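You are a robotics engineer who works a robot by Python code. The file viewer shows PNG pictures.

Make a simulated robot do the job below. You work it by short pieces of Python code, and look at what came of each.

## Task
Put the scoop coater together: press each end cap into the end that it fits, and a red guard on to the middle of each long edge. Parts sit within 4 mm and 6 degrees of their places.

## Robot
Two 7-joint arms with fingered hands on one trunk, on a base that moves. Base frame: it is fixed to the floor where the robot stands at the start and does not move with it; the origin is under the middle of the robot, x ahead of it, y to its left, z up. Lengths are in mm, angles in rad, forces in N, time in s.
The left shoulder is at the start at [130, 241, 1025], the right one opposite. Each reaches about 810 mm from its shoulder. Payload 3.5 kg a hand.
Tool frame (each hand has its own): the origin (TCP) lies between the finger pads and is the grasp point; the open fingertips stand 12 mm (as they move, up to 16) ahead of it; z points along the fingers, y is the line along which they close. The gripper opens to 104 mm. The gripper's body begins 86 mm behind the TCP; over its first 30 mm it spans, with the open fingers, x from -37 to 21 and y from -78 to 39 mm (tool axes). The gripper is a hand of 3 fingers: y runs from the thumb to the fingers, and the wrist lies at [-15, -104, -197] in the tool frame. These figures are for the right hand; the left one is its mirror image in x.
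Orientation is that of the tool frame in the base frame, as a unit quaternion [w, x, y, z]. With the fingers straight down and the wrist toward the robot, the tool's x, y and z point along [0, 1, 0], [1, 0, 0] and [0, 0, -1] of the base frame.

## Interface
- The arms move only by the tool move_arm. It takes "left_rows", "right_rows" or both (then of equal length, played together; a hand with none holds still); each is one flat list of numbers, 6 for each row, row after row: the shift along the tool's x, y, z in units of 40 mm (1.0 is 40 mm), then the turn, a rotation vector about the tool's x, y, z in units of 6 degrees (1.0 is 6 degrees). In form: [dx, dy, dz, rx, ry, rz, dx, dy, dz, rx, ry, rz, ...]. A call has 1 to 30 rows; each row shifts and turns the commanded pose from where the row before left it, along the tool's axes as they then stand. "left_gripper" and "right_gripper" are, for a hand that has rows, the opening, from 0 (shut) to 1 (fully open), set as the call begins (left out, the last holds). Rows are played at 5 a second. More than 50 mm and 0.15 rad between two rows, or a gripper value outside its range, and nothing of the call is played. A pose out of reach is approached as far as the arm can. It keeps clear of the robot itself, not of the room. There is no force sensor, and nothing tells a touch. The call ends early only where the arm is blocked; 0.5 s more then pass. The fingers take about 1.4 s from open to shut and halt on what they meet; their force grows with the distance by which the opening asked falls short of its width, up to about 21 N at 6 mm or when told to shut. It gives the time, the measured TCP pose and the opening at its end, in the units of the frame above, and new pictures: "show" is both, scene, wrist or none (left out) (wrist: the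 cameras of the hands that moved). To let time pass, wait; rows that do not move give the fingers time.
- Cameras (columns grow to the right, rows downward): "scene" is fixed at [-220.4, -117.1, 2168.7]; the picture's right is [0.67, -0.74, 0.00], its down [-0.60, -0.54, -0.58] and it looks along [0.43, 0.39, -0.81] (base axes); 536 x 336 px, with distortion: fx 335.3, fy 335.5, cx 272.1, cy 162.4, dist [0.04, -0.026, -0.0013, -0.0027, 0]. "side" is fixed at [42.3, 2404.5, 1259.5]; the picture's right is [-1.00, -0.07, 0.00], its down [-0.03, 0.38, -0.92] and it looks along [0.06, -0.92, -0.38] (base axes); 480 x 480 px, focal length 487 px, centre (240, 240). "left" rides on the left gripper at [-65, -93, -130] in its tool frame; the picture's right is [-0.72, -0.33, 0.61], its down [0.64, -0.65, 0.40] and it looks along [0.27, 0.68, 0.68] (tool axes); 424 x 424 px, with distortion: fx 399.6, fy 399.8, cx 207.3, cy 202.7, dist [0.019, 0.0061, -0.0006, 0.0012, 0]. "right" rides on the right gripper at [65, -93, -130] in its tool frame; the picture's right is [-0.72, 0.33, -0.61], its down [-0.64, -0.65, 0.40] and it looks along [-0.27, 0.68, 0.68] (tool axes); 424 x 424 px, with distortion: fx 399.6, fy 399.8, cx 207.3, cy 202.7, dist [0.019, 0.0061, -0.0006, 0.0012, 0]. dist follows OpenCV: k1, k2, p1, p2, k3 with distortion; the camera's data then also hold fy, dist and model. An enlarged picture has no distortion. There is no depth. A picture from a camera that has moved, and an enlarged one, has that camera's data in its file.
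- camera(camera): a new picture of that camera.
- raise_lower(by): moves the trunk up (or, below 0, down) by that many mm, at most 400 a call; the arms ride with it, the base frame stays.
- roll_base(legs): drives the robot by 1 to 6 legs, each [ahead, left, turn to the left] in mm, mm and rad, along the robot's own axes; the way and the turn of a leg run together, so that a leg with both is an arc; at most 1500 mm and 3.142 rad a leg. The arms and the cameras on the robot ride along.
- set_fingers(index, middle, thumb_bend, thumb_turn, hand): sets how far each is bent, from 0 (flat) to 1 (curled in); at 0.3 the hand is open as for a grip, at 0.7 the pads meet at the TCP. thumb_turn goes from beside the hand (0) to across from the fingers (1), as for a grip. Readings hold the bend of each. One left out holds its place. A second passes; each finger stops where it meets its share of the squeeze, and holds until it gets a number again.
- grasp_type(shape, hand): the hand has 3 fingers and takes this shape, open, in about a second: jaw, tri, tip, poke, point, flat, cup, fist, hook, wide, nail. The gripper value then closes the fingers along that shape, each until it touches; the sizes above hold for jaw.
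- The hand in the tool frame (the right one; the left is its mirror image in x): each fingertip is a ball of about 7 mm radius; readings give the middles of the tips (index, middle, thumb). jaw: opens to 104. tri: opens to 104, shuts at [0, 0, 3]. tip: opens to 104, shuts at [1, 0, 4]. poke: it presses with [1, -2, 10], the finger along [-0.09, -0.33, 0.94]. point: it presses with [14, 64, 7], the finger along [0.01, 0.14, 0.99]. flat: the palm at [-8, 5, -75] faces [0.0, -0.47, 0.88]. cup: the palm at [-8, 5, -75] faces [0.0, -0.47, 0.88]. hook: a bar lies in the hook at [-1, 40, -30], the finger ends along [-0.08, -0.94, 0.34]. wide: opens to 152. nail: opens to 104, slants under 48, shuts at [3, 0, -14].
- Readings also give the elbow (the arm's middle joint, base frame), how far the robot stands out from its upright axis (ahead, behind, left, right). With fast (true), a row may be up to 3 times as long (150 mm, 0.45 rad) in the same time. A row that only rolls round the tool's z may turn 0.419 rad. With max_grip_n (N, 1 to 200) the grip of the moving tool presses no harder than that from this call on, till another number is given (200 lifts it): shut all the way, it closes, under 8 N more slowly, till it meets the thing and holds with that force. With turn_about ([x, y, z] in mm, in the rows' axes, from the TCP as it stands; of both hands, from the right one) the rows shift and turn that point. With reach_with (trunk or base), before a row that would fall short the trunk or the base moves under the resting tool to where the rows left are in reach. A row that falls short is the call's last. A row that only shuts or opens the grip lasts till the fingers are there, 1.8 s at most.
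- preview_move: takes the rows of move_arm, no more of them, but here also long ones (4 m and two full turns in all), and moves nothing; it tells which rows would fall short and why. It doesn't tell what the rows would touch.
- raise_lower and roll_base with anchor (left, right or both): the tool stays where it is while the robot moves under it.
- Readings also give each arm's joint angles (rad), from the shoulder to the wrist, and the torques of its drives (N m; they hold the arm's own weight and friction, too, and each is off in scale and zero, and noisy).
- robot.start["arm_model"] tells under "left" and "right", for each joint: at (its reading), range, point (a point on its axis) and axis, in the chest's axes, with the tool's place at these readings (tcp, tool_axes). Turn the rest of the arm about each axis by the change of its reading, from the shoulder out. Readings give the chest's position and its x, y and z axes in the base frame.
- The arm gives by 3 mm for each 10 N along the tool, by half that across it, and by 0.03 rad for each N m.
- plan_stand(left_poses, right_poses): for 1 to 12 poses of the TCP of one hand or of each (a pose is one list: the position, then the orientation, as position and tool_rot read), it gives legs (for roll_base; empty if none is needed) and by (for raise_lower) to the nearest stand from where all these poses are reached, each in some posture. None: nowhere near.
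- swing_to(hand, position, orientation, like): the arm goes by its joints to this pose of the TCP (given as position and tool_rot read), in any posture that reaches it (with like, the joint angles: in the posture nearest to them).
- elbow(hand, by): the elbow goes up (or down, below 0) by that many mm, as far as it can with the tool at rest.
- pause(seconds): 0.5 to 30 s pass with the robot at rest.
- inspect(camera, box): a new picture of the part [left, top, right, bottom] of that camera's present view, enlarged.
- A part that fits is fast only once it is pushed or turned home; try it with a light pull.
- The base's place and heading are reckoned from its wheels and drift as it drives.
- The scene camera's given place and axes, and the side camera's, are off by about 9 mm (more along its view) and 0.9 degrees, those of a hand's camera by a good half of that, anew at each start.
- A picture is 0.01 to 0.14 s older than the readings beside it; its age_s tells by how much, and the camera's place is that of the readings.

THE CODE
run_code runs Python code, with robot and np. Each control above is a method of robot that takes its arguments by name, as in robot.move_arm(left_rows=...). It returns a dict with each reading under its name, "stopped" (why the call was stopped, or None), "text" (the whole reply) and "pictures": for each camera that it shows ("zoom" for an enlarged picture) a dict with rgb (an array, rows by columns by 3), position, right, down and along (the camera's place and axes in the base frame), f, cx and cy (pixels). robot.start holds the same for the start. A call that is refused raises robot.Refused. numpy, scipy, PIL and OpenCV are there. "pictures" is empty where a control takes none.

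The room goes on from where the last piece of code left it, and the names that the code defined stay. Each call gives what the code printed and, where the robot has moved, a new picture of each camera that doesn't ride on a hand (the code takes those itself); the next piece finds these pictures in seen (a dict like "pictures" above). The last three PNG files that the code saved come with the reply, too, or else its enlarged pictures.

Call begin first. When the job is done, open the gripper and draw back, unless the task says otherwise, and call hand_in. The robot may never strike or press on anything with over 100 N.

Request:
begin()

```text
The code runs in /workdir/runs/start0.
t: 0.0
left_position: [464.8, 92.0, 1082.2]
left_tool_rot: [0.0, 0.707, 0.708, -0.001]
left_grip_width: 103.8
left_shape: jaw
left_bend: [0.3, 0.3, 0.3, 0.97]
left_fingertips: [[-6.1, 58.3, 3.0], [10.6, 59.6, 5.2], [-0.4, -59.1, 2.5]]
left_joint angles: [2.295, 0.469, -1.072, 1.977, 1.524, -2.011, 1.445]
left_joint torques: [9.59, -0.23, 4.19, -2.3, -0.53, 0.14, 0.03]
left_elbow: [383.2, 353.9, 1148.9]
right_position: [439.5, -359.3, 1137.3]
right_tool_rot: [0.0, 0.707, 0.707, 0.001]
right_grip_width: 103.7
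right_shape: jaw
right_bend: [0.3, 0.3, 0.3, 0.97]
right_fingertips: [[5.9, 58.2, 3.1], [-10.9, 59.2, 4.2], [0.1, -58.7, 1.9]]
right_joint angles: [2.452, 1.185, -1.049, 1.854, 1.674, -2.011, 0.682]
right_joint torques: [6.46, -4.58, 3.59, -1.41, -0.32, 0.49, 0.02]
right_elbow: [238.2, -510.3, 1107.3]
trunk travel left (down, up): [-125.0, 629.0]
robot x, y, heading: [-0.2, 0.1, -0.0]
stands out: [540.0, 240.0, 424.0, 582.0]
chest position: [111.3, -0.5, 1031.9]
chest axes: [[0.9513, 0.0, -0.3083], [0.0, 1.0, 0.0], [0.3083, 0.0, 0.9513]]
at 0 s; pictures: scene, side
```

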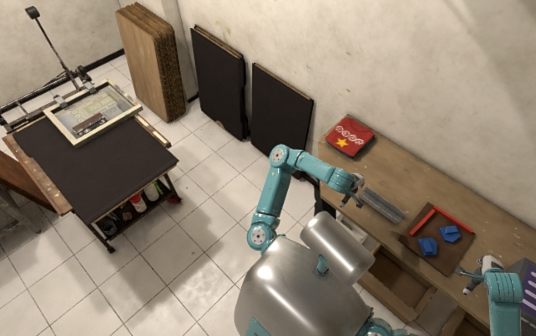

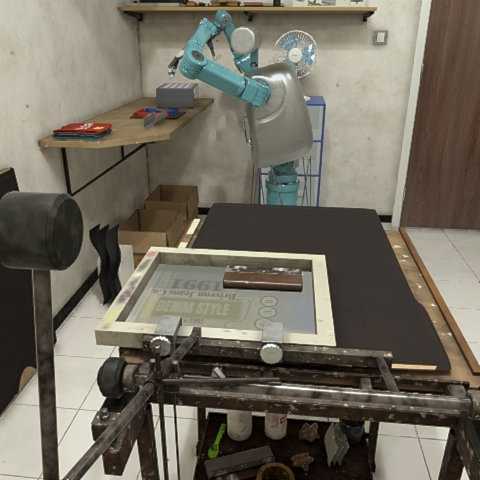

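```python
from PIL import Image
import cv2
print(robot.start.keys())
print(robot.start['arm_model'])
def save(p,name):
    Image.fromarray(p['rgb']).save(name)
z=robot.inspect(camera='scene',box=[340,170,490,290])['pictures']['zoom'];save(z,'a.png')
print({k:v for k,v in z.items() if k!='rgb'}, z['rgb'].shape)
l=robot.camera(camera='left')['pictures'];print(l.keys())
r=robot.camera(camera='right')['pictures']
Image.fromarray(np.hstack([l['left']['rgb'],r['right']['rgb']])).save('b.png')
z2=robot.inspect(camera='side',box=[110,70,210,150])['pictures']['zoom'];save(z2,'c.png')
```

```text
dict_keys(['stopped', 'text', 't', 'left_position', 'left_tool_rot', 'left_grip_width', 'left_shape', 'left_bend', 'left_fingertips', 'left_joint angles', 'left_joint torques', 'left_elbow', 'right_position', 'right_tool_rot', 'right_grip_width', 'right_shape', 'right_bend', 'right_fingertips', 'right_joint angles', 'right_joint torques', 'right_elbow', 'trunk travel left (down, up)', 'robot x, y, heading', 'stands out', 'chest position', 'chest axes', 'pictures', 'arm_model'])
{'left': {'at': [2.29546, 0.46914, -1.07146, 1.97693, 1.52367, -2.0101, 1.44443], 'range': [[-1.15192, 2.96706], [-0.40143, 2.56563], [-2.56563, 2.56563], [0.03491, 2.51327], [-2.86234, 2.86234], [-2.00713, 2.00713], [-3.00197, 3.00197]], 'point': [[20.0, 173.5, 0.0], [20.0, 240.5, 0.0], [80.4, 281.4, 53.5], [220.9, 354.4, 196.2], [213.1, 277.4, 248.9], [159.6, 107.4, 312.8], [204.6, 107.4, 281.2]], 'axis': [[0.0, -1.0, 0.0], [-0.6628, 0.0, 0.7488], [-0.6679, -0.4521, -0.5912], [0.744, -0.4271, -0.5138], [0.2824, 0.898, -0.3375], [-0.5698, -0.126, -0.8121], [-0.8186, -0.0003, 0.5744]], 'slides': [False, False, False, False, False, False, False], 'tcp': [319.8, 92.4, 157.3], 'tool_axes': [[-0.0002, 1.0, 0.0002], [0.9514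, 0.0001, 0.3081], [0.3081, 0.0002, -0.9514]]}, 'right': {'at': [2.45236, 1.1856, -1.04947, 1.85319, 1.67377, -2.0101, 0.6819], 'range': [[-1.15192, 2.96706], [-0.40143, 2.56563], [-2.56563, 2.56563], [0.03491, 2.51327], [-2.86234, 2.86234], [-2.00713, 2.00713], [-3.00197, 3.00197]], 'point': [[20.0, -173.5, 0.0], [20.0, -240.5, 0.0], [41.6, -324.4, 26.2], [95.7, -510.7, 114.4], [108.2, -482.7, 202.8], [118.7, -374.6, 357.9], [163.7, -374.6, 326.3]], 'axis': [[0.0, -1.0, 0.0], [0.7717, 0.0, -0.636], [0.239, -0.9267, 0.29], [-0.9627, -0.1872, 0.1953], [0.0551, 0.5712, 0.819], [0.3623, -0.7757, 0.5167], [0.8187, -0.0001, -0.5742]], 'slides': [False, False, False, False, False, False, False], 'tcp': [278.8, -359.5, 202.4], 'tool_axes': [[-0.0005, 1.0, -0.0009], [0.9513, 0.0007, 0.3083], [0.3083, -0.0007, -0.9513]]}}
{'position': array([-220.4, -117.1, 2168.7]), 'right': array([ 0.6699, -0.7424,  0.    ]), 'down': array([-0.6031, -0.5441, -0.5833]), 'along': array([ 0.433 ,  0.3907, -0.8123]), 'f': 931.8, 'cx': -127.0, 'cy': -21.4, 'age_s': 0.031} (332, 536, 3)
dict_keys(['left'])
at 0 s; pictures: a.png, b.png, c.png
```

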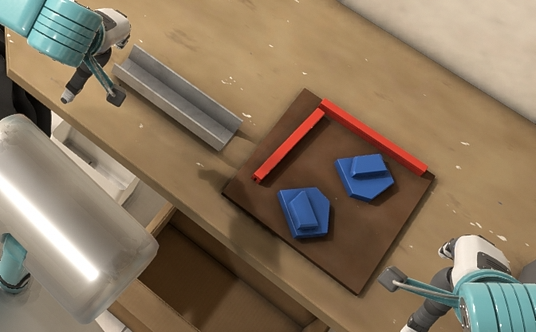

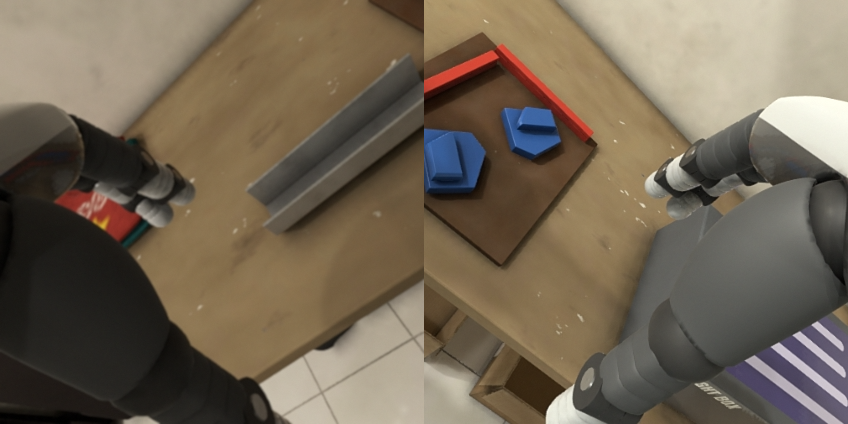

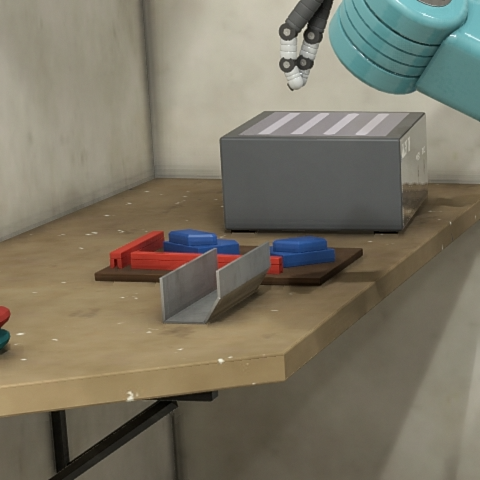

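```python
P={}
def zoom(cam,box,name=None):
    z=robot.inspect(camera=cam,box=box)['pictures']['zoom']
    if name: save(z,name+'.png'); P[name]=z
    return z
zoom('side',[135,110,175,150],'s1')
zoom('scene',[400,190,475,265],'s2')
zoom('right',[0,30,190,220],'s3')
for k in P: print(k,{a:v for a,v in P[k].items() if a!='rgb'},P[k]['rgb'].shape)
```

```text
s1 {'position': array([  42.3, 2404.5, 1259.5]), 'right': array([-0.9976, -0.0692,  0.    ]), 'down': array([-0.0266,  0.3832, -0.9233]), 'along': array([ 0.0639, -0.9211, -0.3841]), 'f': 5844.1, 'cx': 1260.0, 'cy': 1560.0, 'age_s': 0.049} (480, 480, 3)
s2 {'position': array([-220.4, -117.1, 2168.7]), 'right': array([ 0.6699, -0.7424,  0.    ]), 'down': array([-0.6031, -0.5441, -0.5833]), 'along': array([ 0.433 ,  0.3907, -0.8123]), 'f': 1491.7, 'cx': -464.3, 'cy': -122.5, 'age_s': 0.031} (332, 536, 3)
s3 {'position': array([ 346.9, -293. , 1266.8]), 'right': array([ 0.3266, -0.7184,  0.6142]), 'down': array([-0.6526, -0.6415, -0.4033]), 'along': array([ 0.6838, -0.2691, -0.6783]), 'f': 895.4, 'cx': 462.7, 'cy': 385.1, 'age_s': 0.024} (424, 424, 3)
at 0 s; pictures: s1.png, s2.png, s3.png
```

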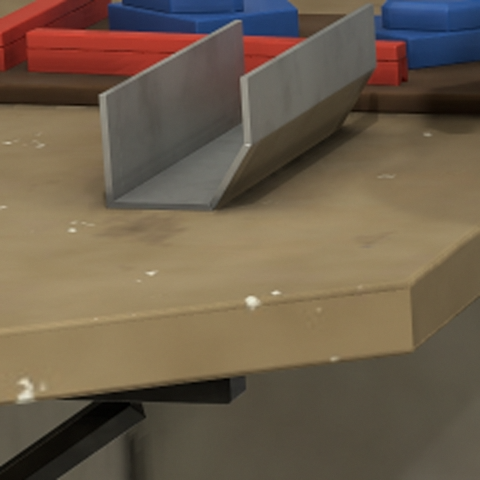

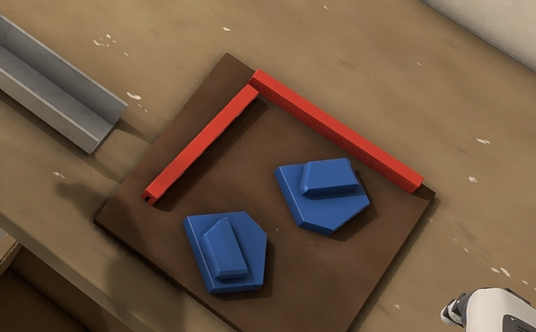

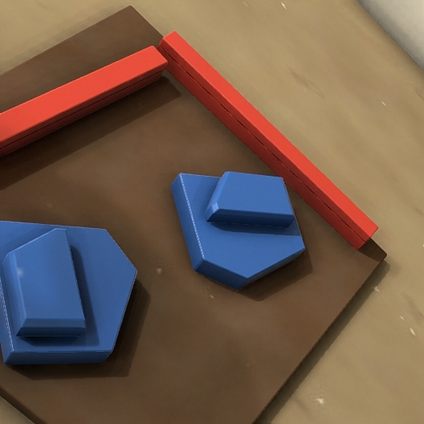

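```python
from scipy.spatial.transform import Rotation as Rot
np.set_printoptions(precision=1,suppress=True,linewidth=160)
def ray(p,u,v):
    f=p['f'];fy=p.get('fy',f)
    if p.get('dist') is not None:
        K=np.array([[f,0,p['cx']],[0,fy,p['cy']],[0,0,1.]])
        x,y=cv2.undistortPoints(np.array([[[u,v]]],float),K,np.array(p['dist'],float))[0,0]
    else: x,y=(u-p['cx'])/f,(v-p['cy'])/fy
    d=np.array(p['along'])+x*np.array(p['right'])+y*np.array(p['down'])
    return np.array(p['position'],float),d/np.linalg.norm(d)
def proj(p,X):
    X=np.atleast_2d(np.array(X,float))-p['position']
    c=np.stack([X@p['right'],X@p['down'],X@p['along']],1)
    f=p['f'];fy=p.get('fy',f)
    K=np.array([[f,0,p['cx']],[0,fy,p['cy']],[0,0,1.]])
    d=np.array(p['dist'],float) if p.get('dist') is not None else np.zeros(5)
    return cv2.projectPoints(c,np.zeros(3),np.zeros(3),K,d)[0][:,0]
def tri(*obs):
    A=np.zeros((3,3));b=np.zeros(3);rs=[ray(*o) for o in obs]
    for o,d in rs:
        M=np.eye(3)-np.outer(d,d);A+=M;b+=M@o
    X=np.linalg.solve(A,b)
    return X,np.array([np.linalg.norm(np.cross(X-o,d)) for o,d in rs])
def onz(p,u,v,z):
    o,d=ray(p,u,v);return o+d*(z-o[2])/d[2]
P['l0']=l['left'];P['r0']=r['right'];P['a']=z;P['c']=z2
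print({k:v for k,v in P['l0'].items() if k!='rgb'})
print('far top wall, right end',tri((P['s1'],240,20),(P['s2'],127,105),(P['l0'],411,54)))
print('far top wall, left end',tri((P['s1'],102,95),(P['a'],134,46),(P['l0'],248,187)))
print('near top wall, left end',tri((P['s1'],244,78),(P['a'],115,65),(P['l0'],265,225)))
print('tray corner',tri((P['s2'],436,194),(P['s3'],386,255)))
print('tray corner',tri((P['s2'],226,53),(P['s3'],132,6)))
print('guard',tri((P['s2'],423,180),(P['s3'],378,227)))
print('guard',tri((P['s2'],259,69),(P['s3'],175,31)))
print('cap',tri((P['s2'],276,167),(P['s3'],180,174)))
print('cap',tri((P['s2'],245,211),(P['s3'],106,229)))
```

```text
{'position': array([ 369. ,   26.6, 1211.9]), 'right': array([-0.3, -0.7, -0.6]), 'down': array([-0.7,  0.6, -0.4]), 'along': array([ 0.7,  0.3, -0.7]), 'f': 399.6, 'cx': 207.3, 'cy': 202.7, 'fy': 399.8, 'dist': array([ 0.,  0., -0.,  0.,  0.]), 'model': 'radial', 'age_s': 0.047}
far top wall, right end (array([642. , -95.1, 906.5]), array([ 8. , 11.2,  3.5]))
far top wall, left end (array([650.3,  98.1, 904. ]), array([ 9.6, 13.9,  4.4]))
near top wall, left end (array([593.3, 100.8, 911.8]), array([ 8.9, 12.3,  3.6]))
tray corner (array([ 711.2, -346.3,  939.9]), array([2.3, 2.3]))
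tray corner (array([ 770.3, -148.7,  884.8]), array([11.3, 11.3]))
guard (array([ 705.2, -330.7,  955.4]), array([3.4, 3.4]))
guard (array([ 756.6, -179.5,  906.8]), array([9.8, 9.8]))
cap (array([ 668.4, -237.4,  914.6]), array([10.8, 10.8]))
cap (array([ 619.2, -234.6,  903.2]), array([10.7, 10.7]))
at 0 s; pictures: none, as the robot has not moved
```

```python
S=dict(robot.start)
def upd(r):
    for k,v in r.items():
        if k!='pictures': S[k]=v
    if r.get('stopped'): print('STOPPED:',r['stopped'])
    return r
def q2R(q): return Rot.from_quat([q[1],q[2],q[3],q[0]]).as_matrix()
def R2q(R):
    q=Rot.from_matrix(R).as_quat();return [float(q[3]),float(q[0]),float(q[1]),float(q[2])]
def pose(h): return np.array(S[h+'_position'],float),q2R(S[h+'_tool_rot'])
def rot(ax,deg):
    if isinstance(ax,str): ax={'x':[1,0,0],'y':[0,1,0],'z':[0,0,1]}[ax]
    ax=np.array(ax,float);return Rot.from_rotvec(ax/np.linalg.norm(ax)*np.radians(deg)).as_matrix()
RD=np.array([[0,1,0],[1,0,0],[0,0,-1.]])
def nrows(p0,R0,p1,R1,mm,deg):
    return max(1,int(np.ceil(max(np.linalg.norm(p1-p0)/mm,np.degrees(Rot.from_matrix(R0.T@R1).magnitude())/deg)-1e-9)))
def mkrows(p0,R0,p1,R1,n):
    rv=Rot.from_matrix(R0.T@R1).as_rotvec()/n;dR=Rot.from_rotvec(rv).as_matrix();R=R0.copy();out=[]
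    for i in range(n):
        out+=list(R.T@(p1-p0)/n/40)+list(np.degrees(rv)/6);R=R@dR
    return [float(x) for x in out]
def preview(h,p,R,start=None):
    p0,R0=pose(h);p=np.array(p,float)
    n=min(30,nrows(p0,R0,p,R,40,8))
    return robot.preview_move(**{h+'_rows':mkrows(p0,R0,p,R,n)})['text']
def goto(h,p=None,R=None,grip=None,mm=30,deg=6,**kw):
    p0,R0=pose(h);p=p0 if p is None else np.array(p,float);R=R0 if R is None else R
    n=nrows(p0,R0,p,R,mm,deg);rows=mkrows(p0,R0,p,R,n)
    for i in range(0,n,30):
        a={h+'_rows':rows[i*6:(i+30)*6]}
        if grip is not None: a[h+'_gripper']=grip
        r=upd(robot.move_arm(**a,**kw))
        if r['stopped']: break
    p1,R1=pose(h)
    print(h,'at',p1,'err',p1-p,'ang %.1f'%np.degrees(Rot.from_matrix(R1.T@R).magnitude()),'w',S[h+'_grip_width'],'j',np.round(S[h+'_joint angles'],2).tolist())
    return r
CAMP={'right':np.array([65,-93,-130.]),'left':np.array([-65,-93,-130.])}
CAMR={}
for h,k in (('right','r0'),('left','l0')):
    p0,R0=pose(h);c=P[k];CAMR[h]=R0.T@np.stack([c['right'],c['down'],c['along']],1);print(R0.T@(c['position']-p0),np.round(CAMR[h],3).tolist())
print(robot.start['right_position'],robot.start['right_tool_rot'])
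print(preview('right',[600,-250,1050],rot('y',20)@RD))
print(preview('right',[600,-250,1050],rot('y',40)@RD))
print(preview('right',[600,-250,1050],RD))
```

```text
[  66.5  -92.4 -129.5] [[-0.718, -0.642, -0.27], [0.327, -0.653, 0.683], [-0.615, 0.401, 0.679]]
[ -65.4  -96.1 -129.5] [[-0.718, 0.642, 0.269], [-0.326, -0.651, 0.685], [0.615, 0.404, 0.677]]
[439.5, -359.3, 1137.3] [0.0, 0.707, 0.707, 0.001]
every row is in reach
right fingertips at the last pose, as now bent (base frame): [[652.0, -244.0, 1027.0], [653.0, -261.0, 1026.0], [543.0, -250.0, 1068.0]]
every row is in reach
right fingertips at the last pose, as now bent (base frame): [[641.0, -244.0, 1010.0], [641.0, -261.0, 1009.0], [552.0, -250.0, 1086.0]]
every row is in reach
right fingertips at the last pose, as now bent (base frame): [[657.0, -244.0, 1047.0], [658.0, -261.0, 1046.0], [540.0, -250.0, 1048.0]]
at 0 s; pictures: scene, side
```

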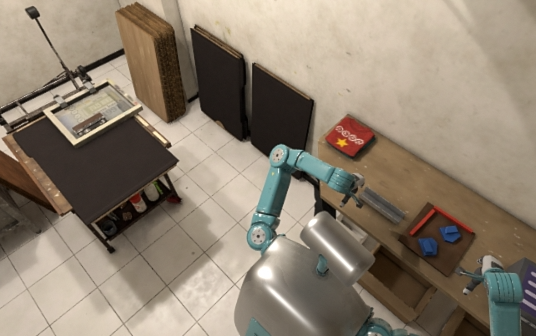

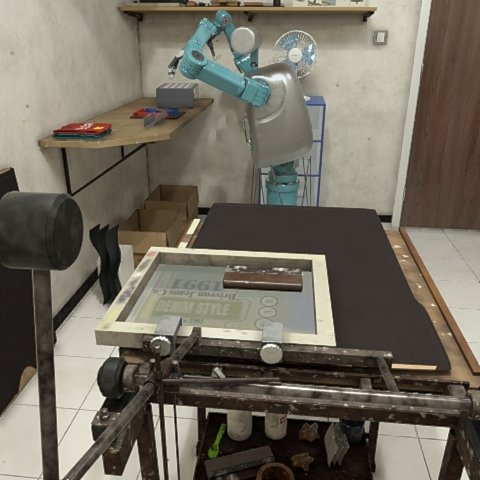

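```python
VD={'right':np.array([-0.01,0.69,0.78]),'left':np.array([0.01,0.69,0.78])}
for h in VD: VD[h]/=np.linalg.norm(VD[h])
def viewpos(h,T,R,d): return np.array(T,float)-R@(CAMP[h]+d*VD[h])
def shot(h,name,box=None):
    if box is None:
        r=robot.camera(camera=h);p=r['pictures'][h]
    else:
        r=robot.inspect(camera=h,box=[int(b) for b in box]);p=r['pictures']['zoom']
    upd(r);p=dict(p);p['hand']=h;p['tp'],p['tR']=pose(h) if h in('left','right') else (None,None)
    P[name]=p;return p
def big(h,name,box=(0,0,424,424),n=2):
    # mosaic of n x n enlarged pictures, one pinhole picture
    x0,y0,x1,y1=[int(b) for b in box];s=(x1-x0)//n;rows=[];first=None
    for j in range(n):
        row=[]
        for i in range(n):
            p=shot(h,'_t',[x0+i*s,y0+j*s,x0+(i+1)*s,y0+(j+1)*s])
            if first is None: first=dict(p);H,W=p['rgb'].shape[:2];out=np.zeros((H*n+60,W*n+60,3),np.uint8)
            k=first['f']/p['f']
            M=np.array([[k,0,first['cx']-k*p['cx']],[0,k,first['cy']-k*p['cy']]])
            w=cv2.warpAffine(p['rgb'],M,(out.shape[1],out.shape[0]),flags=cv2.INTER_LINEAR,borderMode=cv2.BORDER_REPLICATE)
            m=cv2.warpAffine(np.ones((H,W),np.uint8),M,(out.shape[1],out.shape[0]),flags=cv2.INTER_NEAREST)
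            m=cv2.dilate(m,np.ones((3,3),np.uint8))>0
            out[m]=w[m]
    first['rgb']=out[:H*n,:W*n].copy();P[name]=first;save(first,name+'.png');return first
R=rot('y',25)@RD
p=viewpos('right',[660,-240,875],R,300);print(p)
r_=goto('right',p,R)
print(r_.keys())
b=big('right','v1')
print({k:v for k,v in b.items() if k!='rgb'})
print(b['tR'].T@(b['position']-b['tp']))
```

```text
[ 604.2 -302.1 1005.5]
right at [ 603.1 -304.4 1004.2] err [-1.1 -2.3 -1.3] ang 0.3 w 103.8 j [2.23, 0.72, -1.45, 1.2, 1.59, -1.81, 0.48]
dict_keys(['stopped', 'text', 't', 'left_position', 'left_tool_rot', 'left_grip_width', 'left_shape', 'left_bend', 'left_fingertips', 'left_joint angles', 'left_joint torques', 'left_elbow', 'right_position', 'right_tool_rot', 'right_grip_width', 'right_shape', 'right_bend', 'right_fingertips', 'right_joint angles', 'right_joint torques', 'right_elbow', "right joints allow a turn about the tool's z of", 'trunk travel left (down, up)', 'robot x, y, heading', 'stands out', 'chest position', 'chest axes', 'pictures'])
{'position': array([ 573.7, -238.1, 1159.9]), 'right': array([ 0.6, -0.7,  0.4]), 'down': array([-0.8, -0.6, -0.1]), 'along': array([ 0.3, -0.3, -0.9]), 'f': 802.1, 'cx': 414.5, 'cy': 404.6, 'age_s': 0.05, 'hand': 'right', 'tp': array([ 603.1, -304.4, 1004.2]), 'tR': array([[-0. ,  0.9, -0.4],
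       [ 1. ,  0. , -0. ],
       [-0. , -0.4, -0.9]])}
[  66.3  -92.8 -128.4]
at 2 s; pictures: scene, side, v1.png
```

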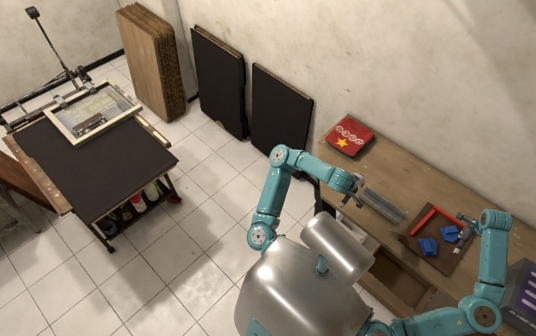

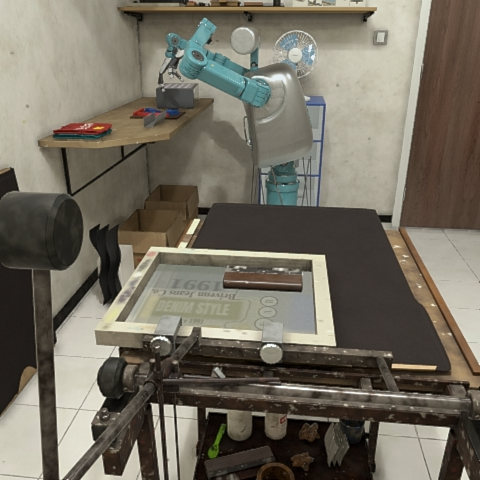

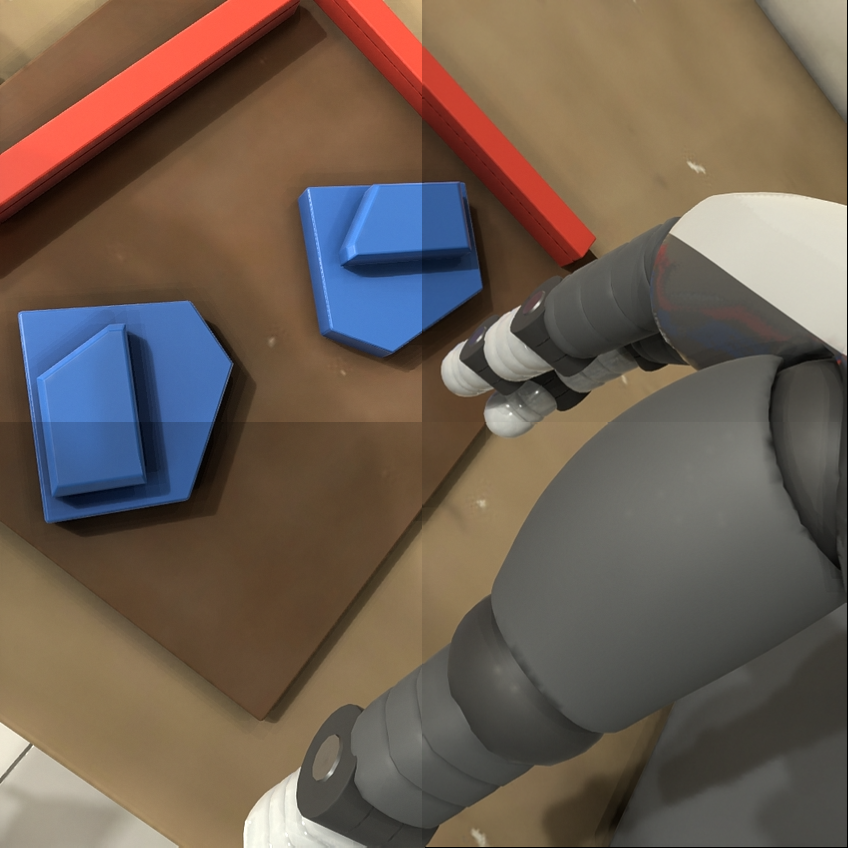

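```python
def look(h,name,T,R,d,box=(0,0,424,424),n=2,zmin=985):
    p=viewpos(h,T,R,d)
    if p[2]<zmin: print('too low',p);return
    goto(h,p,R)
    upd(robot.pause(seconds=0.5))
    b=big(h,name,box,n);print(name,b['tR'].T@(b['position']-b['tp']));return b
look('right','v2',[670,-215,875],rot('z',45)@rot('y',20)@RD,350)
look('right','v3',[670,-215,875],rot('z',-30)@rot('y',15)@RD,350)
look('right','v4',[670,-215,875],rot('z',10)@rot('y',-5)@RD,360)
```

```text
right at [ 652.5 -314.5 1046.2] err [-0.8  4.4 -0.5] ang 0.3 w 103.8 j [2.28, 0.42, -1.35, 0.49, 1.6, -1.83, -0.64]
v2 [  64.8  -92.8 -129.7]
right at [ 551.7 -218.3 1039.1] err [-0.9  0.1  0.5] ang 0.3 w 103.8 j [2.48, 0.7, -1.63, 1.63, 1.66, -1.82, 1.41]
v3 [  64.8  -92.6 -129.5]
right at [ 526.3 -300.6  998.6] err [ 0.4  2.3 -2.8] ang 0.2 w 103.8 j [2.36, 1.29, -1.52, 2.12, 1.49, -1.36, 0.69]
v4 [  63.8  -94.8 -130.3]
at 11 s; pictures: scene, side, v2.png, v3.png, v4.png
```

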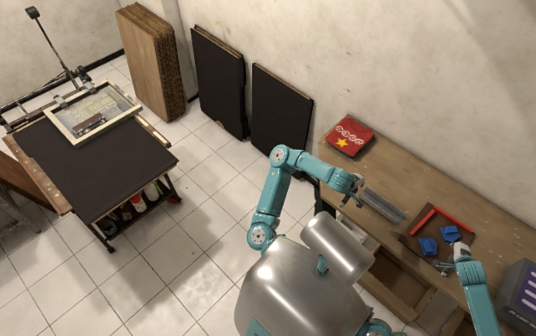

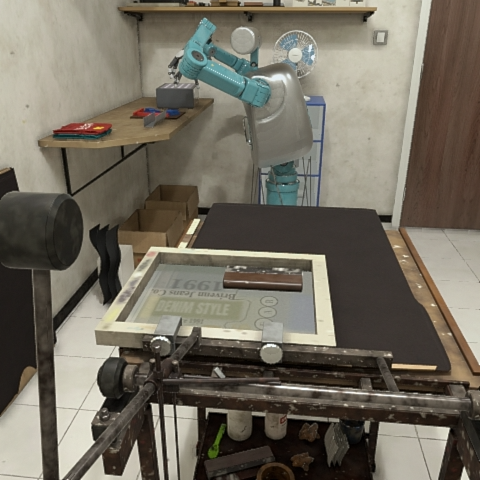

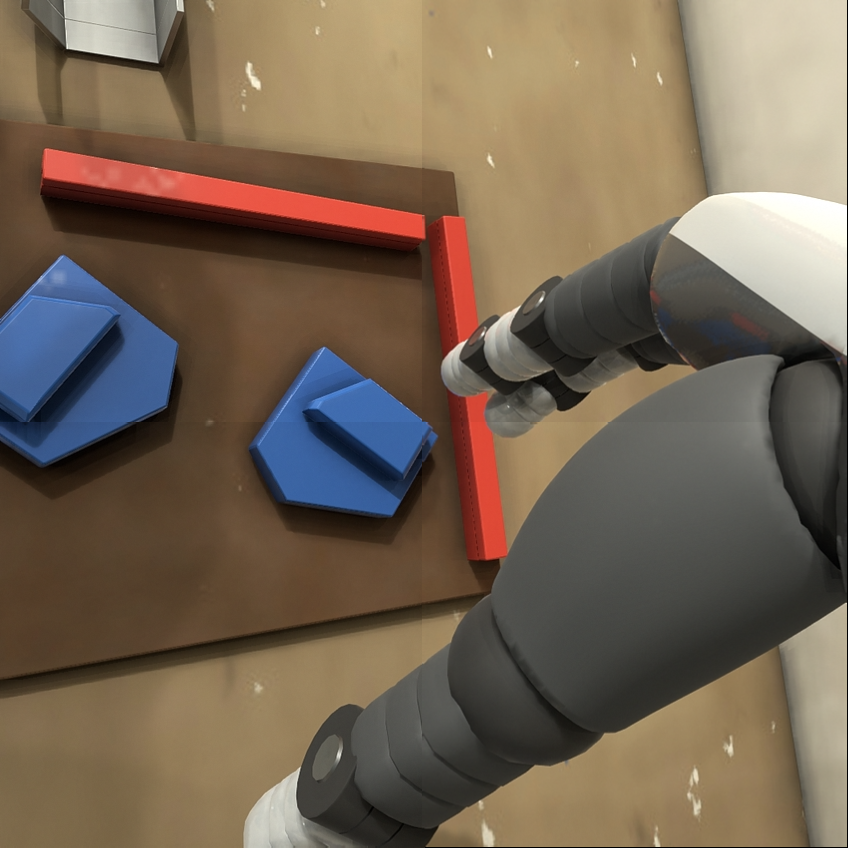

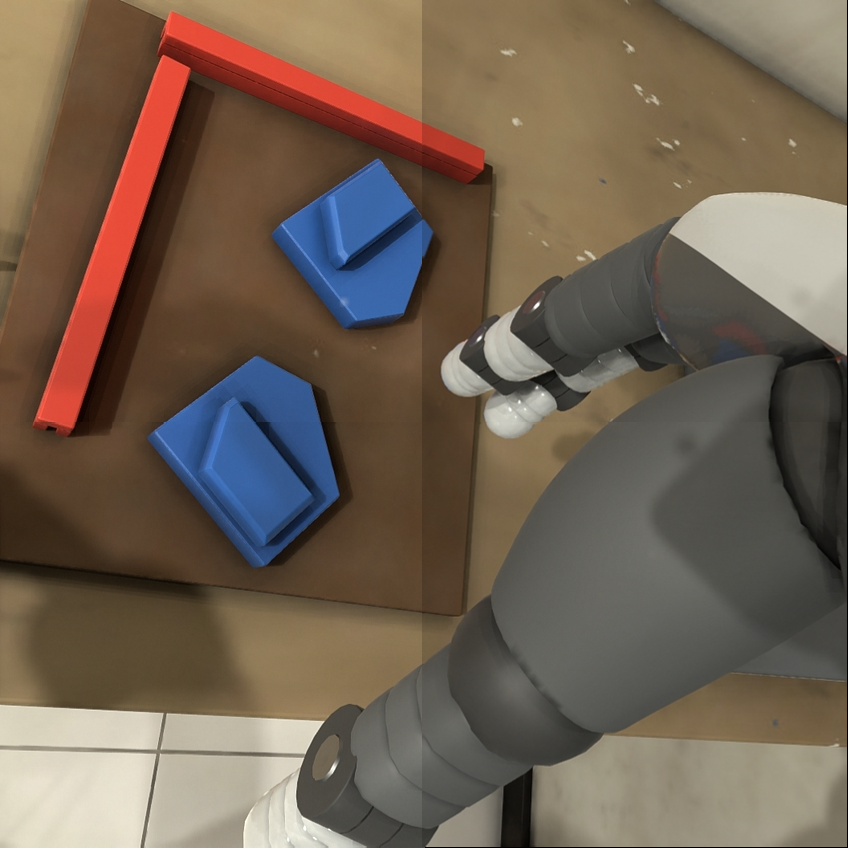

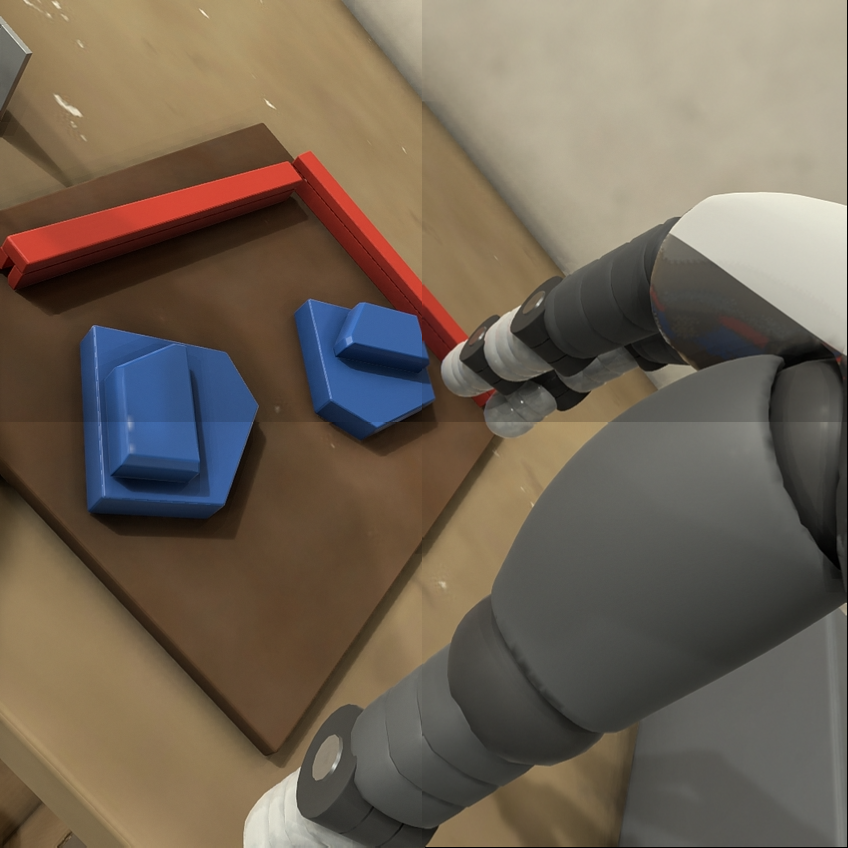

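```python
CMD={h:pose(h) for h in('left','right')}
LOG=[]
def send(h,rows,grip=None,**kw):
    a={h+'_rows':rows}
    if grip is not None: a[h+'_gripper']=grip
    return upd(robot.move_arm(**a,**kw))
def goto(h,p=None,R=None,grip=None,mm=30,deg=6,quiet=False,**kw):
    p0,R0=CMD[h];p=p0 if p is None else np.array(p,float);R=R0 if R is None else R
    n=nrows(p0,R0,p,R,mm,deg);rows=mkrows(p0,R0,p,R,n);ok=True
    for i in range(0,n,30):
        r=send(h,rows[i*6:(i+30)*6],grip,**kw)
        if r['stopped']: ok=False;print(r['text']);break
    p1,R1=pose(h)
    CMD[h]=(p.copy(),R.copy()) if ok else (p1,R1)
    e=np.degrees(Rot.from_matrix(R1@R.T).as_rotvec())
    LOG.append((h,p.copy(),R.copy(),p1,R1,S['%s_joint angles'%h],S['%s_joint torques'%h]))
    if not quiet: print(h,'at',p1,'err',p1-p,'rot',e,'w',S[h+'_grip_width'],'j',np.round(S[h+'_joint angles'],2).tolist())
    return r
look('left','w1',[620,10,875],rot('z',0)@rot('y',20)@RD,350)
look('left','w2',[620,10,875],rot('z',-45)@rot('y',10)@RD,350)
look('left','w3',[620,10,875],rot('z',30)@rot('y',5)@RD,360)
```

```text
left at [ 531.5   72.8 1048.5] err [-3.2  1.2  1.8] rot [ 0.4 -0.  -0.2] w 103.8 j [2.34, 0.36, -1.4, 1.47, 1.7, -1.82, 1.13]
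w1 [ -66.   -93.  -130.3]
left at [ 581.4  134.7 1030.5] err [-1.7  0.6  1.3] rot [ 0.1  0.2 -0.4] w 103.8 j [2.14, 0.57, -1.25, 1.46, 1.68, -1.59, 0.16]
w2 [ -63.8  -93.4 -130.7]
left at [ 475.3   -1.  1024.9] err [ 1.1  2.1 -1.9] rot [ 0.2 -0.2 -0.1] w 103.8 j [2.55, 0.11, -1.6, 1.69, 1.74, -1.82, 2.03]
w3 [ -64.8  -96.1 -129.1]
at 19 s; pictures: scene, side, w1.png, w2.png, w3.png
```

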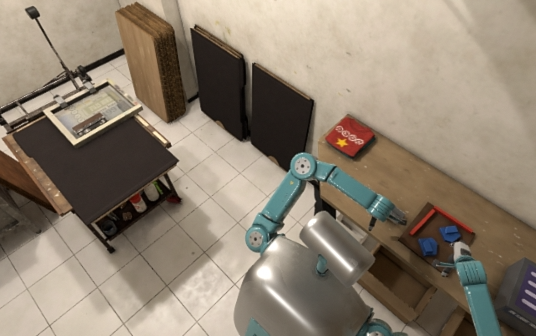

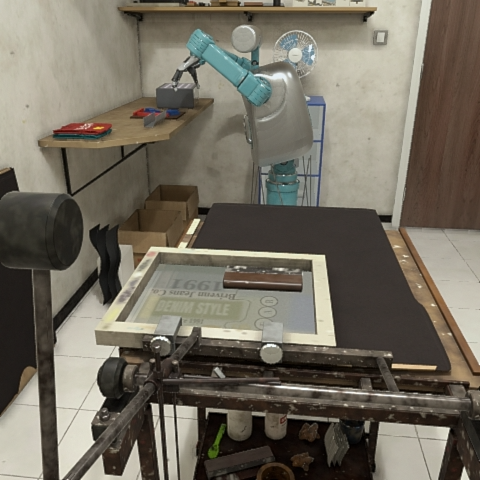

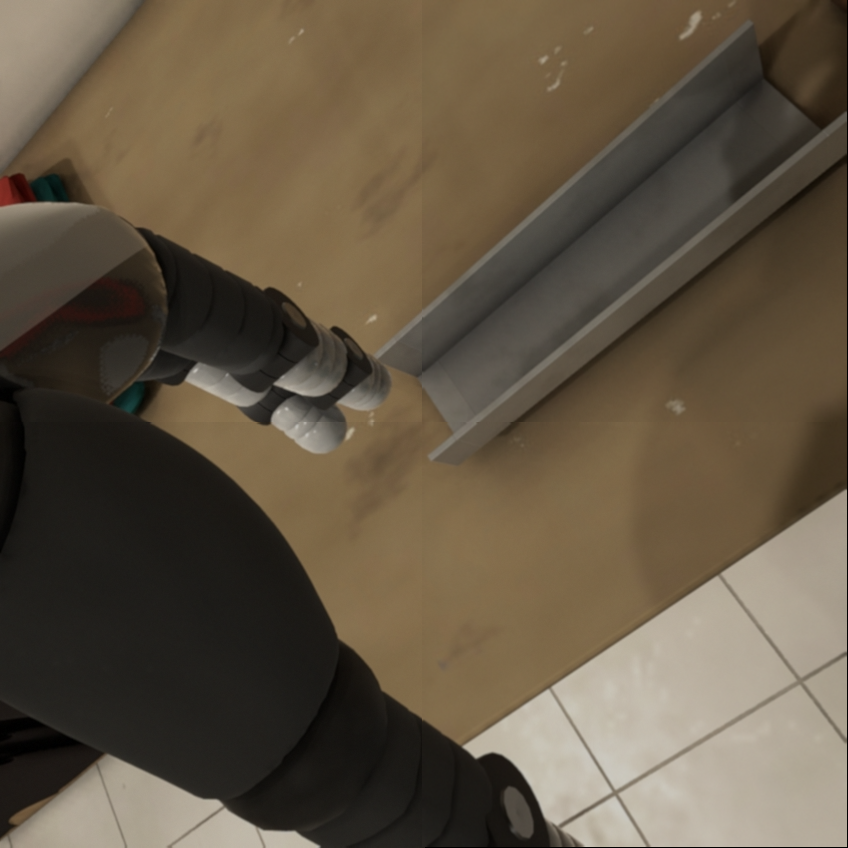

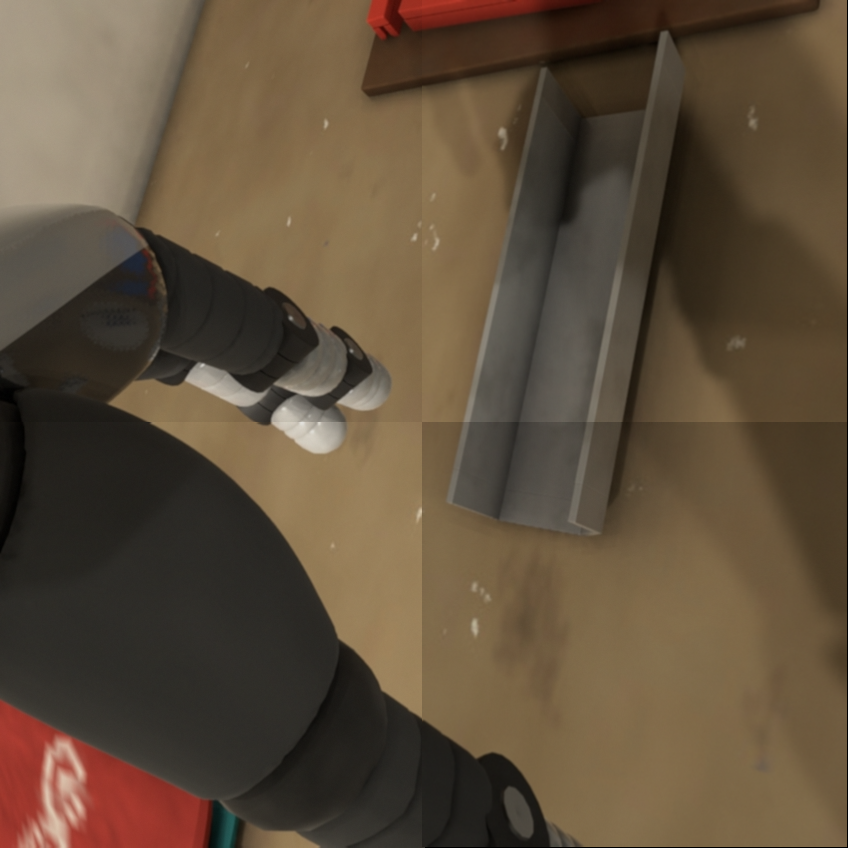

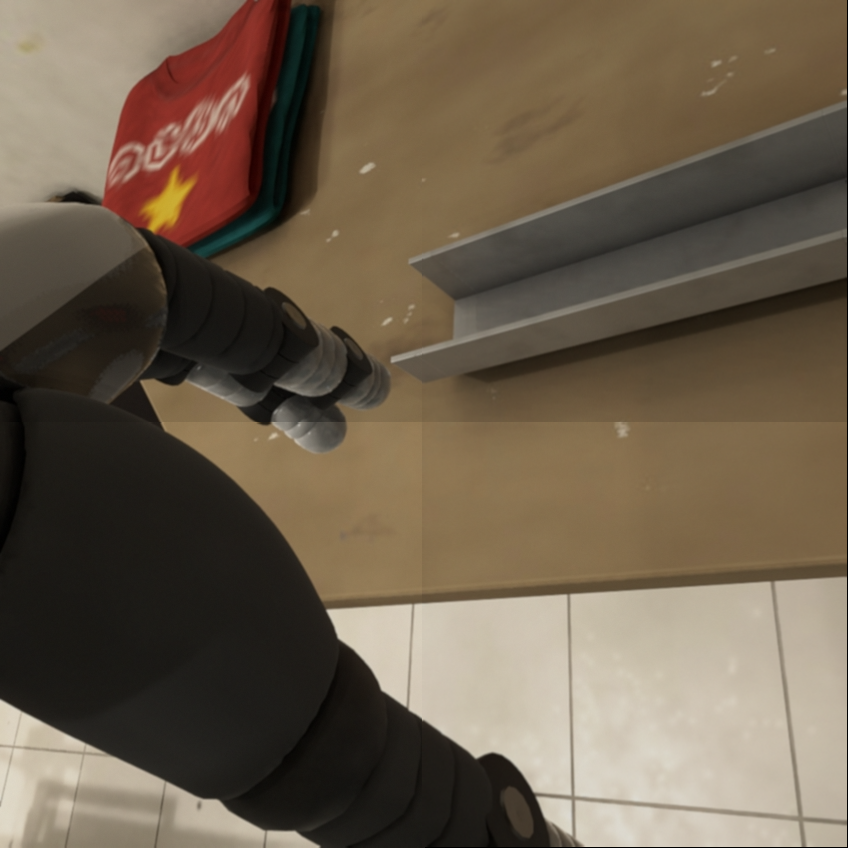

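```python
goto('right',[480,-360,1080],RD)
look('left','w4',[660,-170,875],rot('z',-45)@rot('y',10)@RD,370)
look('left','w5',[660,-150,875],rot('z',-10)@rot('y',20)@RD,380)
look('left','w6',[640,-100,875],rot('z',-80)@rot('y',5)@RD,380)
```

```text
right at [ 482.2 -363.3 1079. ] err [ 2.2 -3.3 -1. ] rot [0.1 0.4 0.2] w 103.8 j [2.52, 1.28, -1.39, 1.92, 1.63, -1.74, 0.65]
left at [ 616.   -37.4 1045.7] err [ 0.4  1.3 -0.6] rot [-0.2 -0.1 -0.2] w 103.8 j [2.27, 0.0, -1.38, 0.87, 1.69, -1.49, 0.15]
w4 [ -65.5  -91.4 -130.5]
left at [ 576.8  -69.7 1075.1] err [1.  3.2 0.5] rot [ 0.1 -0.2  0.1] w 103.8 j [2.43, -0.31, -1.5, 0.47, 1.72, -1.75, 0.63]
w5 [ -66.2  -93.5 -129.2]
left at [ 661.7   38.4 1045.8] err [-13.6 -14.7   2.9] rot [1.5 1.4 8.6] w 103.8 j [2.27, -0.12, -1.28, 0.2, 1.83, -1.65, -0.8]
w6 [ -66.4  -91.9 -129.4]
at 29 s; pictures: scene, side, w4.png, w5.png, w6.png
```

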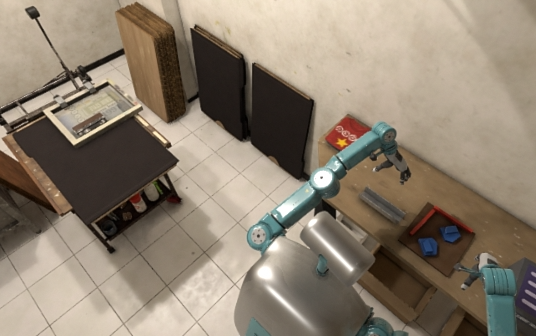

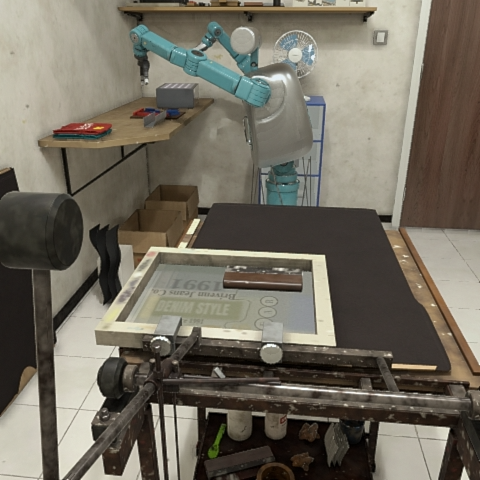

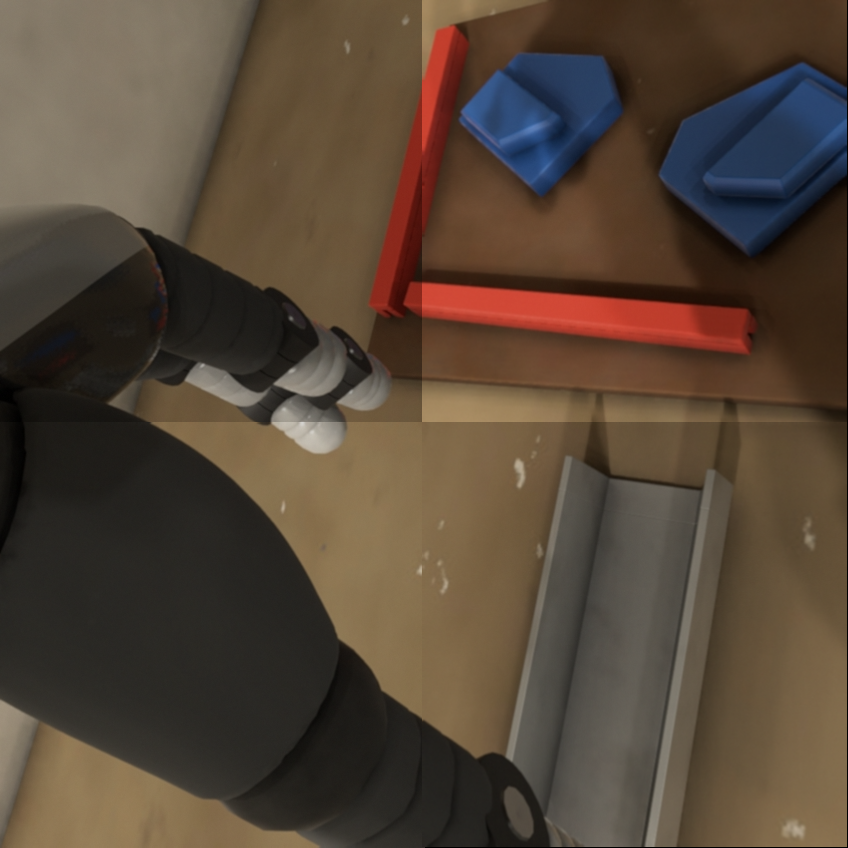

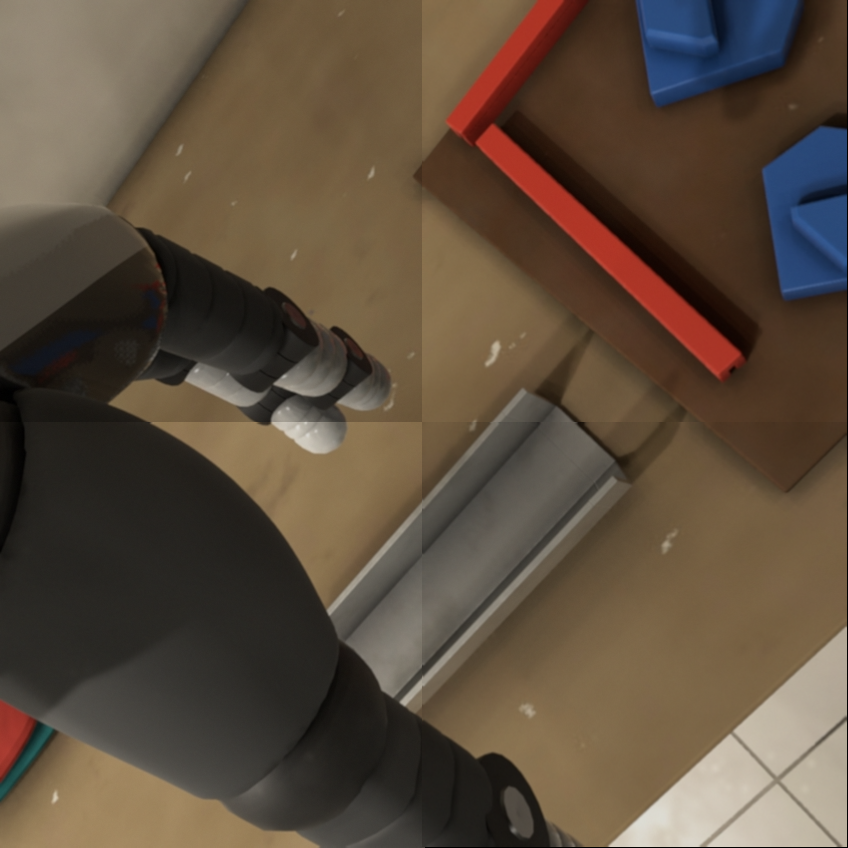

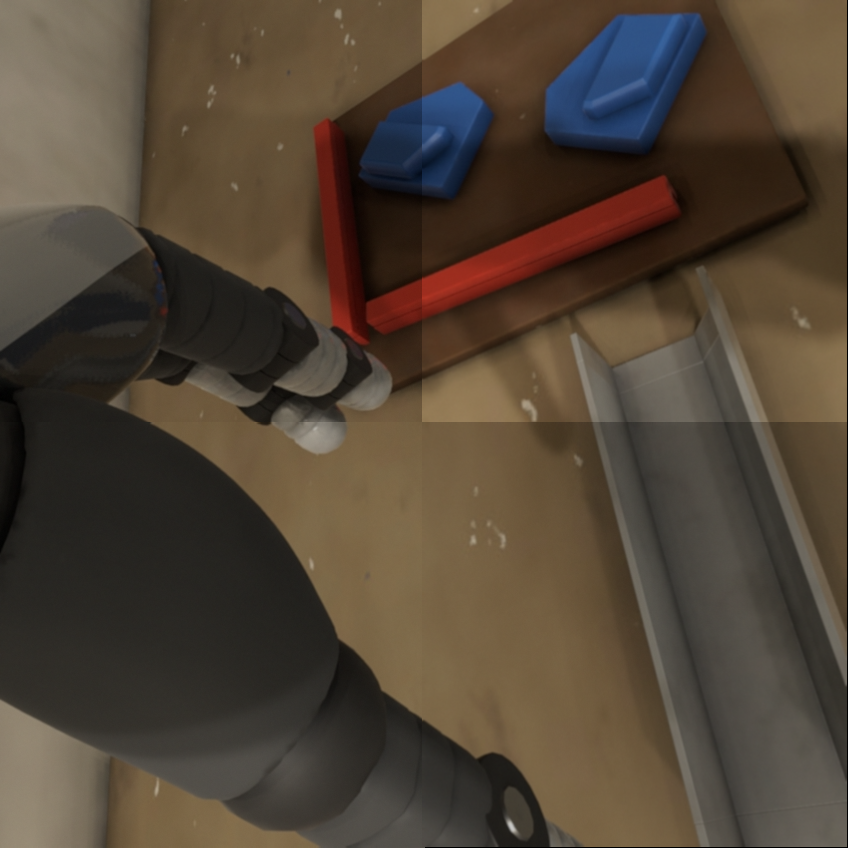

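```python
CMD['left']=pose('left')
r_=goto('left',[520,220,1080],rot('z',-20)@RD)
print(r_['text'])
def goto(h,p=None,R=None,grip=None,mm=30,deg=6,quiet=False,**kw):
    p0,R0=CMD[h];p=p0 if p is None else np.array(p,float);R=R0 if R is None else R
    n=nrows(p0,R0,p,R,mm,deg);rows=mkrows(p0,R0,p,R,n);ok=True
    for i in range(0,n,30):
        r=send(h,rows[i*6:(i+30)*6],grip,**kw)
        if r['stopped'] or 'short' in r['text']: ok=False;print(r['text'][:400]);break
    p1,R1=pose(h)
    CMD[h]=(p.copy(),R.copy()) if ok else (p1,R1)
    e=np.degrees(Rot.from_matrix(R1@R.T).as_rotvec())
    LOG.append((h,p.copy(),R.copy(),p1,R1,S['%s_joint angles'%h],S['%s_joint torques'%h]))
    if not quiet: print(h,'at',p1,'err',p1-p,'rot',e,'w',S[h+'_grip_width'],'j',np.round(S[h+'_joint angles'],2).tolist())
    return r
look('right','v5',[625,-50,875],rot('z',45)@rot('y',5)@RD,370)
look('right','v6',[630,-70,875],rot('z',0)@rot('y',15)@RD,370)
look('right','v7',[630,-110,875],rot('z',70)@rot('y',-15)@RD,400)
```

```text
left at [ 518.9  220.2 1078.1] err [-1.1  0.2 -1.9] rot [ 0.  -0.3  0.2] w 103.8 j [2.42, 0.96, -1.37, 1.89, 1.69, -1.54, 0.65]
t: 31.7
left_position: [518.9, 220.2, 1078.1]
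left_tool_rot: [0.001, 0.818, 0.575, 0.002]
left_grip_width: 103.8
left_shape: jaw
left_bend: [0.3, 0.3, 0.3, 0.97]
left_fingertips: [[-6.1, 58.3, 3.0], [10.6, 59.6, 5.2], [-0.4, -59.1, 2.5]]
left_joint angles: [2.416, 0.963, -1.372, 1.892, 1.689, -1.545, 0.649]
left_joint torques: [9.07, -3.19, 4.63, -2.24, -0.24, 0.4, 0.0]
left_elbow: [293.0, 470.5, 1134.2]
right_position: [482.4, -362.5, 1079.1]
right_tool_rot: [-0.003, 0.706, 0.708, -0.002]
right_grip_width: 103.8
right_shape: jaw
right_bend: [0.3, 0.3, 0.3, 0.97]
right_fingertips: [[5.9, 58.2, 3.1], [-10.9, 59.2, 4.2], [0.1, -58.7, 1.9]]
right_joint angles: [2.529, 1.283, -1.419, 1.929, 1.634, -1.721, 0.648]
right_joint torques: [6.86, -5.93, 4.52, -1.36, -0.34, 0.43, 0.01]
right_elbow: [216.7, -522.7, 1100.9]
left joints allow a turn about the tool's z of: [1.745, -2.269]
trunk travel left (down, up): [-125.0, 629.0]
robot x, y, heading: [-0.2, 0.1, -0.0]
stands out: [597.0, 240.0, 541.0, 588.0]
chest position: [109.4, -0.6, 1034.7]
chest axes: [[0.953, 0.0, -0.3029], [0.0001, 1.0, 0.0002], [0.3029, -0.0002, 0.953]]
right at [ 571.7 -194.2 1039.1] err [ 1.4 -2.6  4.3] rot [0.1 0.  0.2] w 103.8 j [2.26, 0.81, -1.4, 1.58, 1.82, -1.45, 0.07]
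v5 [  64.7  -94.4 -130.7]
right at [ 521.3 -137.1 1057.3] err [ 0.2 -5.7  0.8] rot [-0.3  0.2 -0.1] w 103.8 j [2.5, 0.58, -1.56, 1.67, 1.78, -1.69, 1.1]
v6 [  66.   -92.7 -128.6]
right at [ 615.9 -330.6  997. ] err [ 0.3 -2.3  2.7] rot [ 0.2 -0.1  0.1] w 103.8 j [2.0, 0.98, -1.27, 1.1, 2.24, -1.48, -1.0]
v7 [  65.7  -93.2 -130.5]
at 40 s; pictures: scene, side, v5.png, v6.png, v7.png
```

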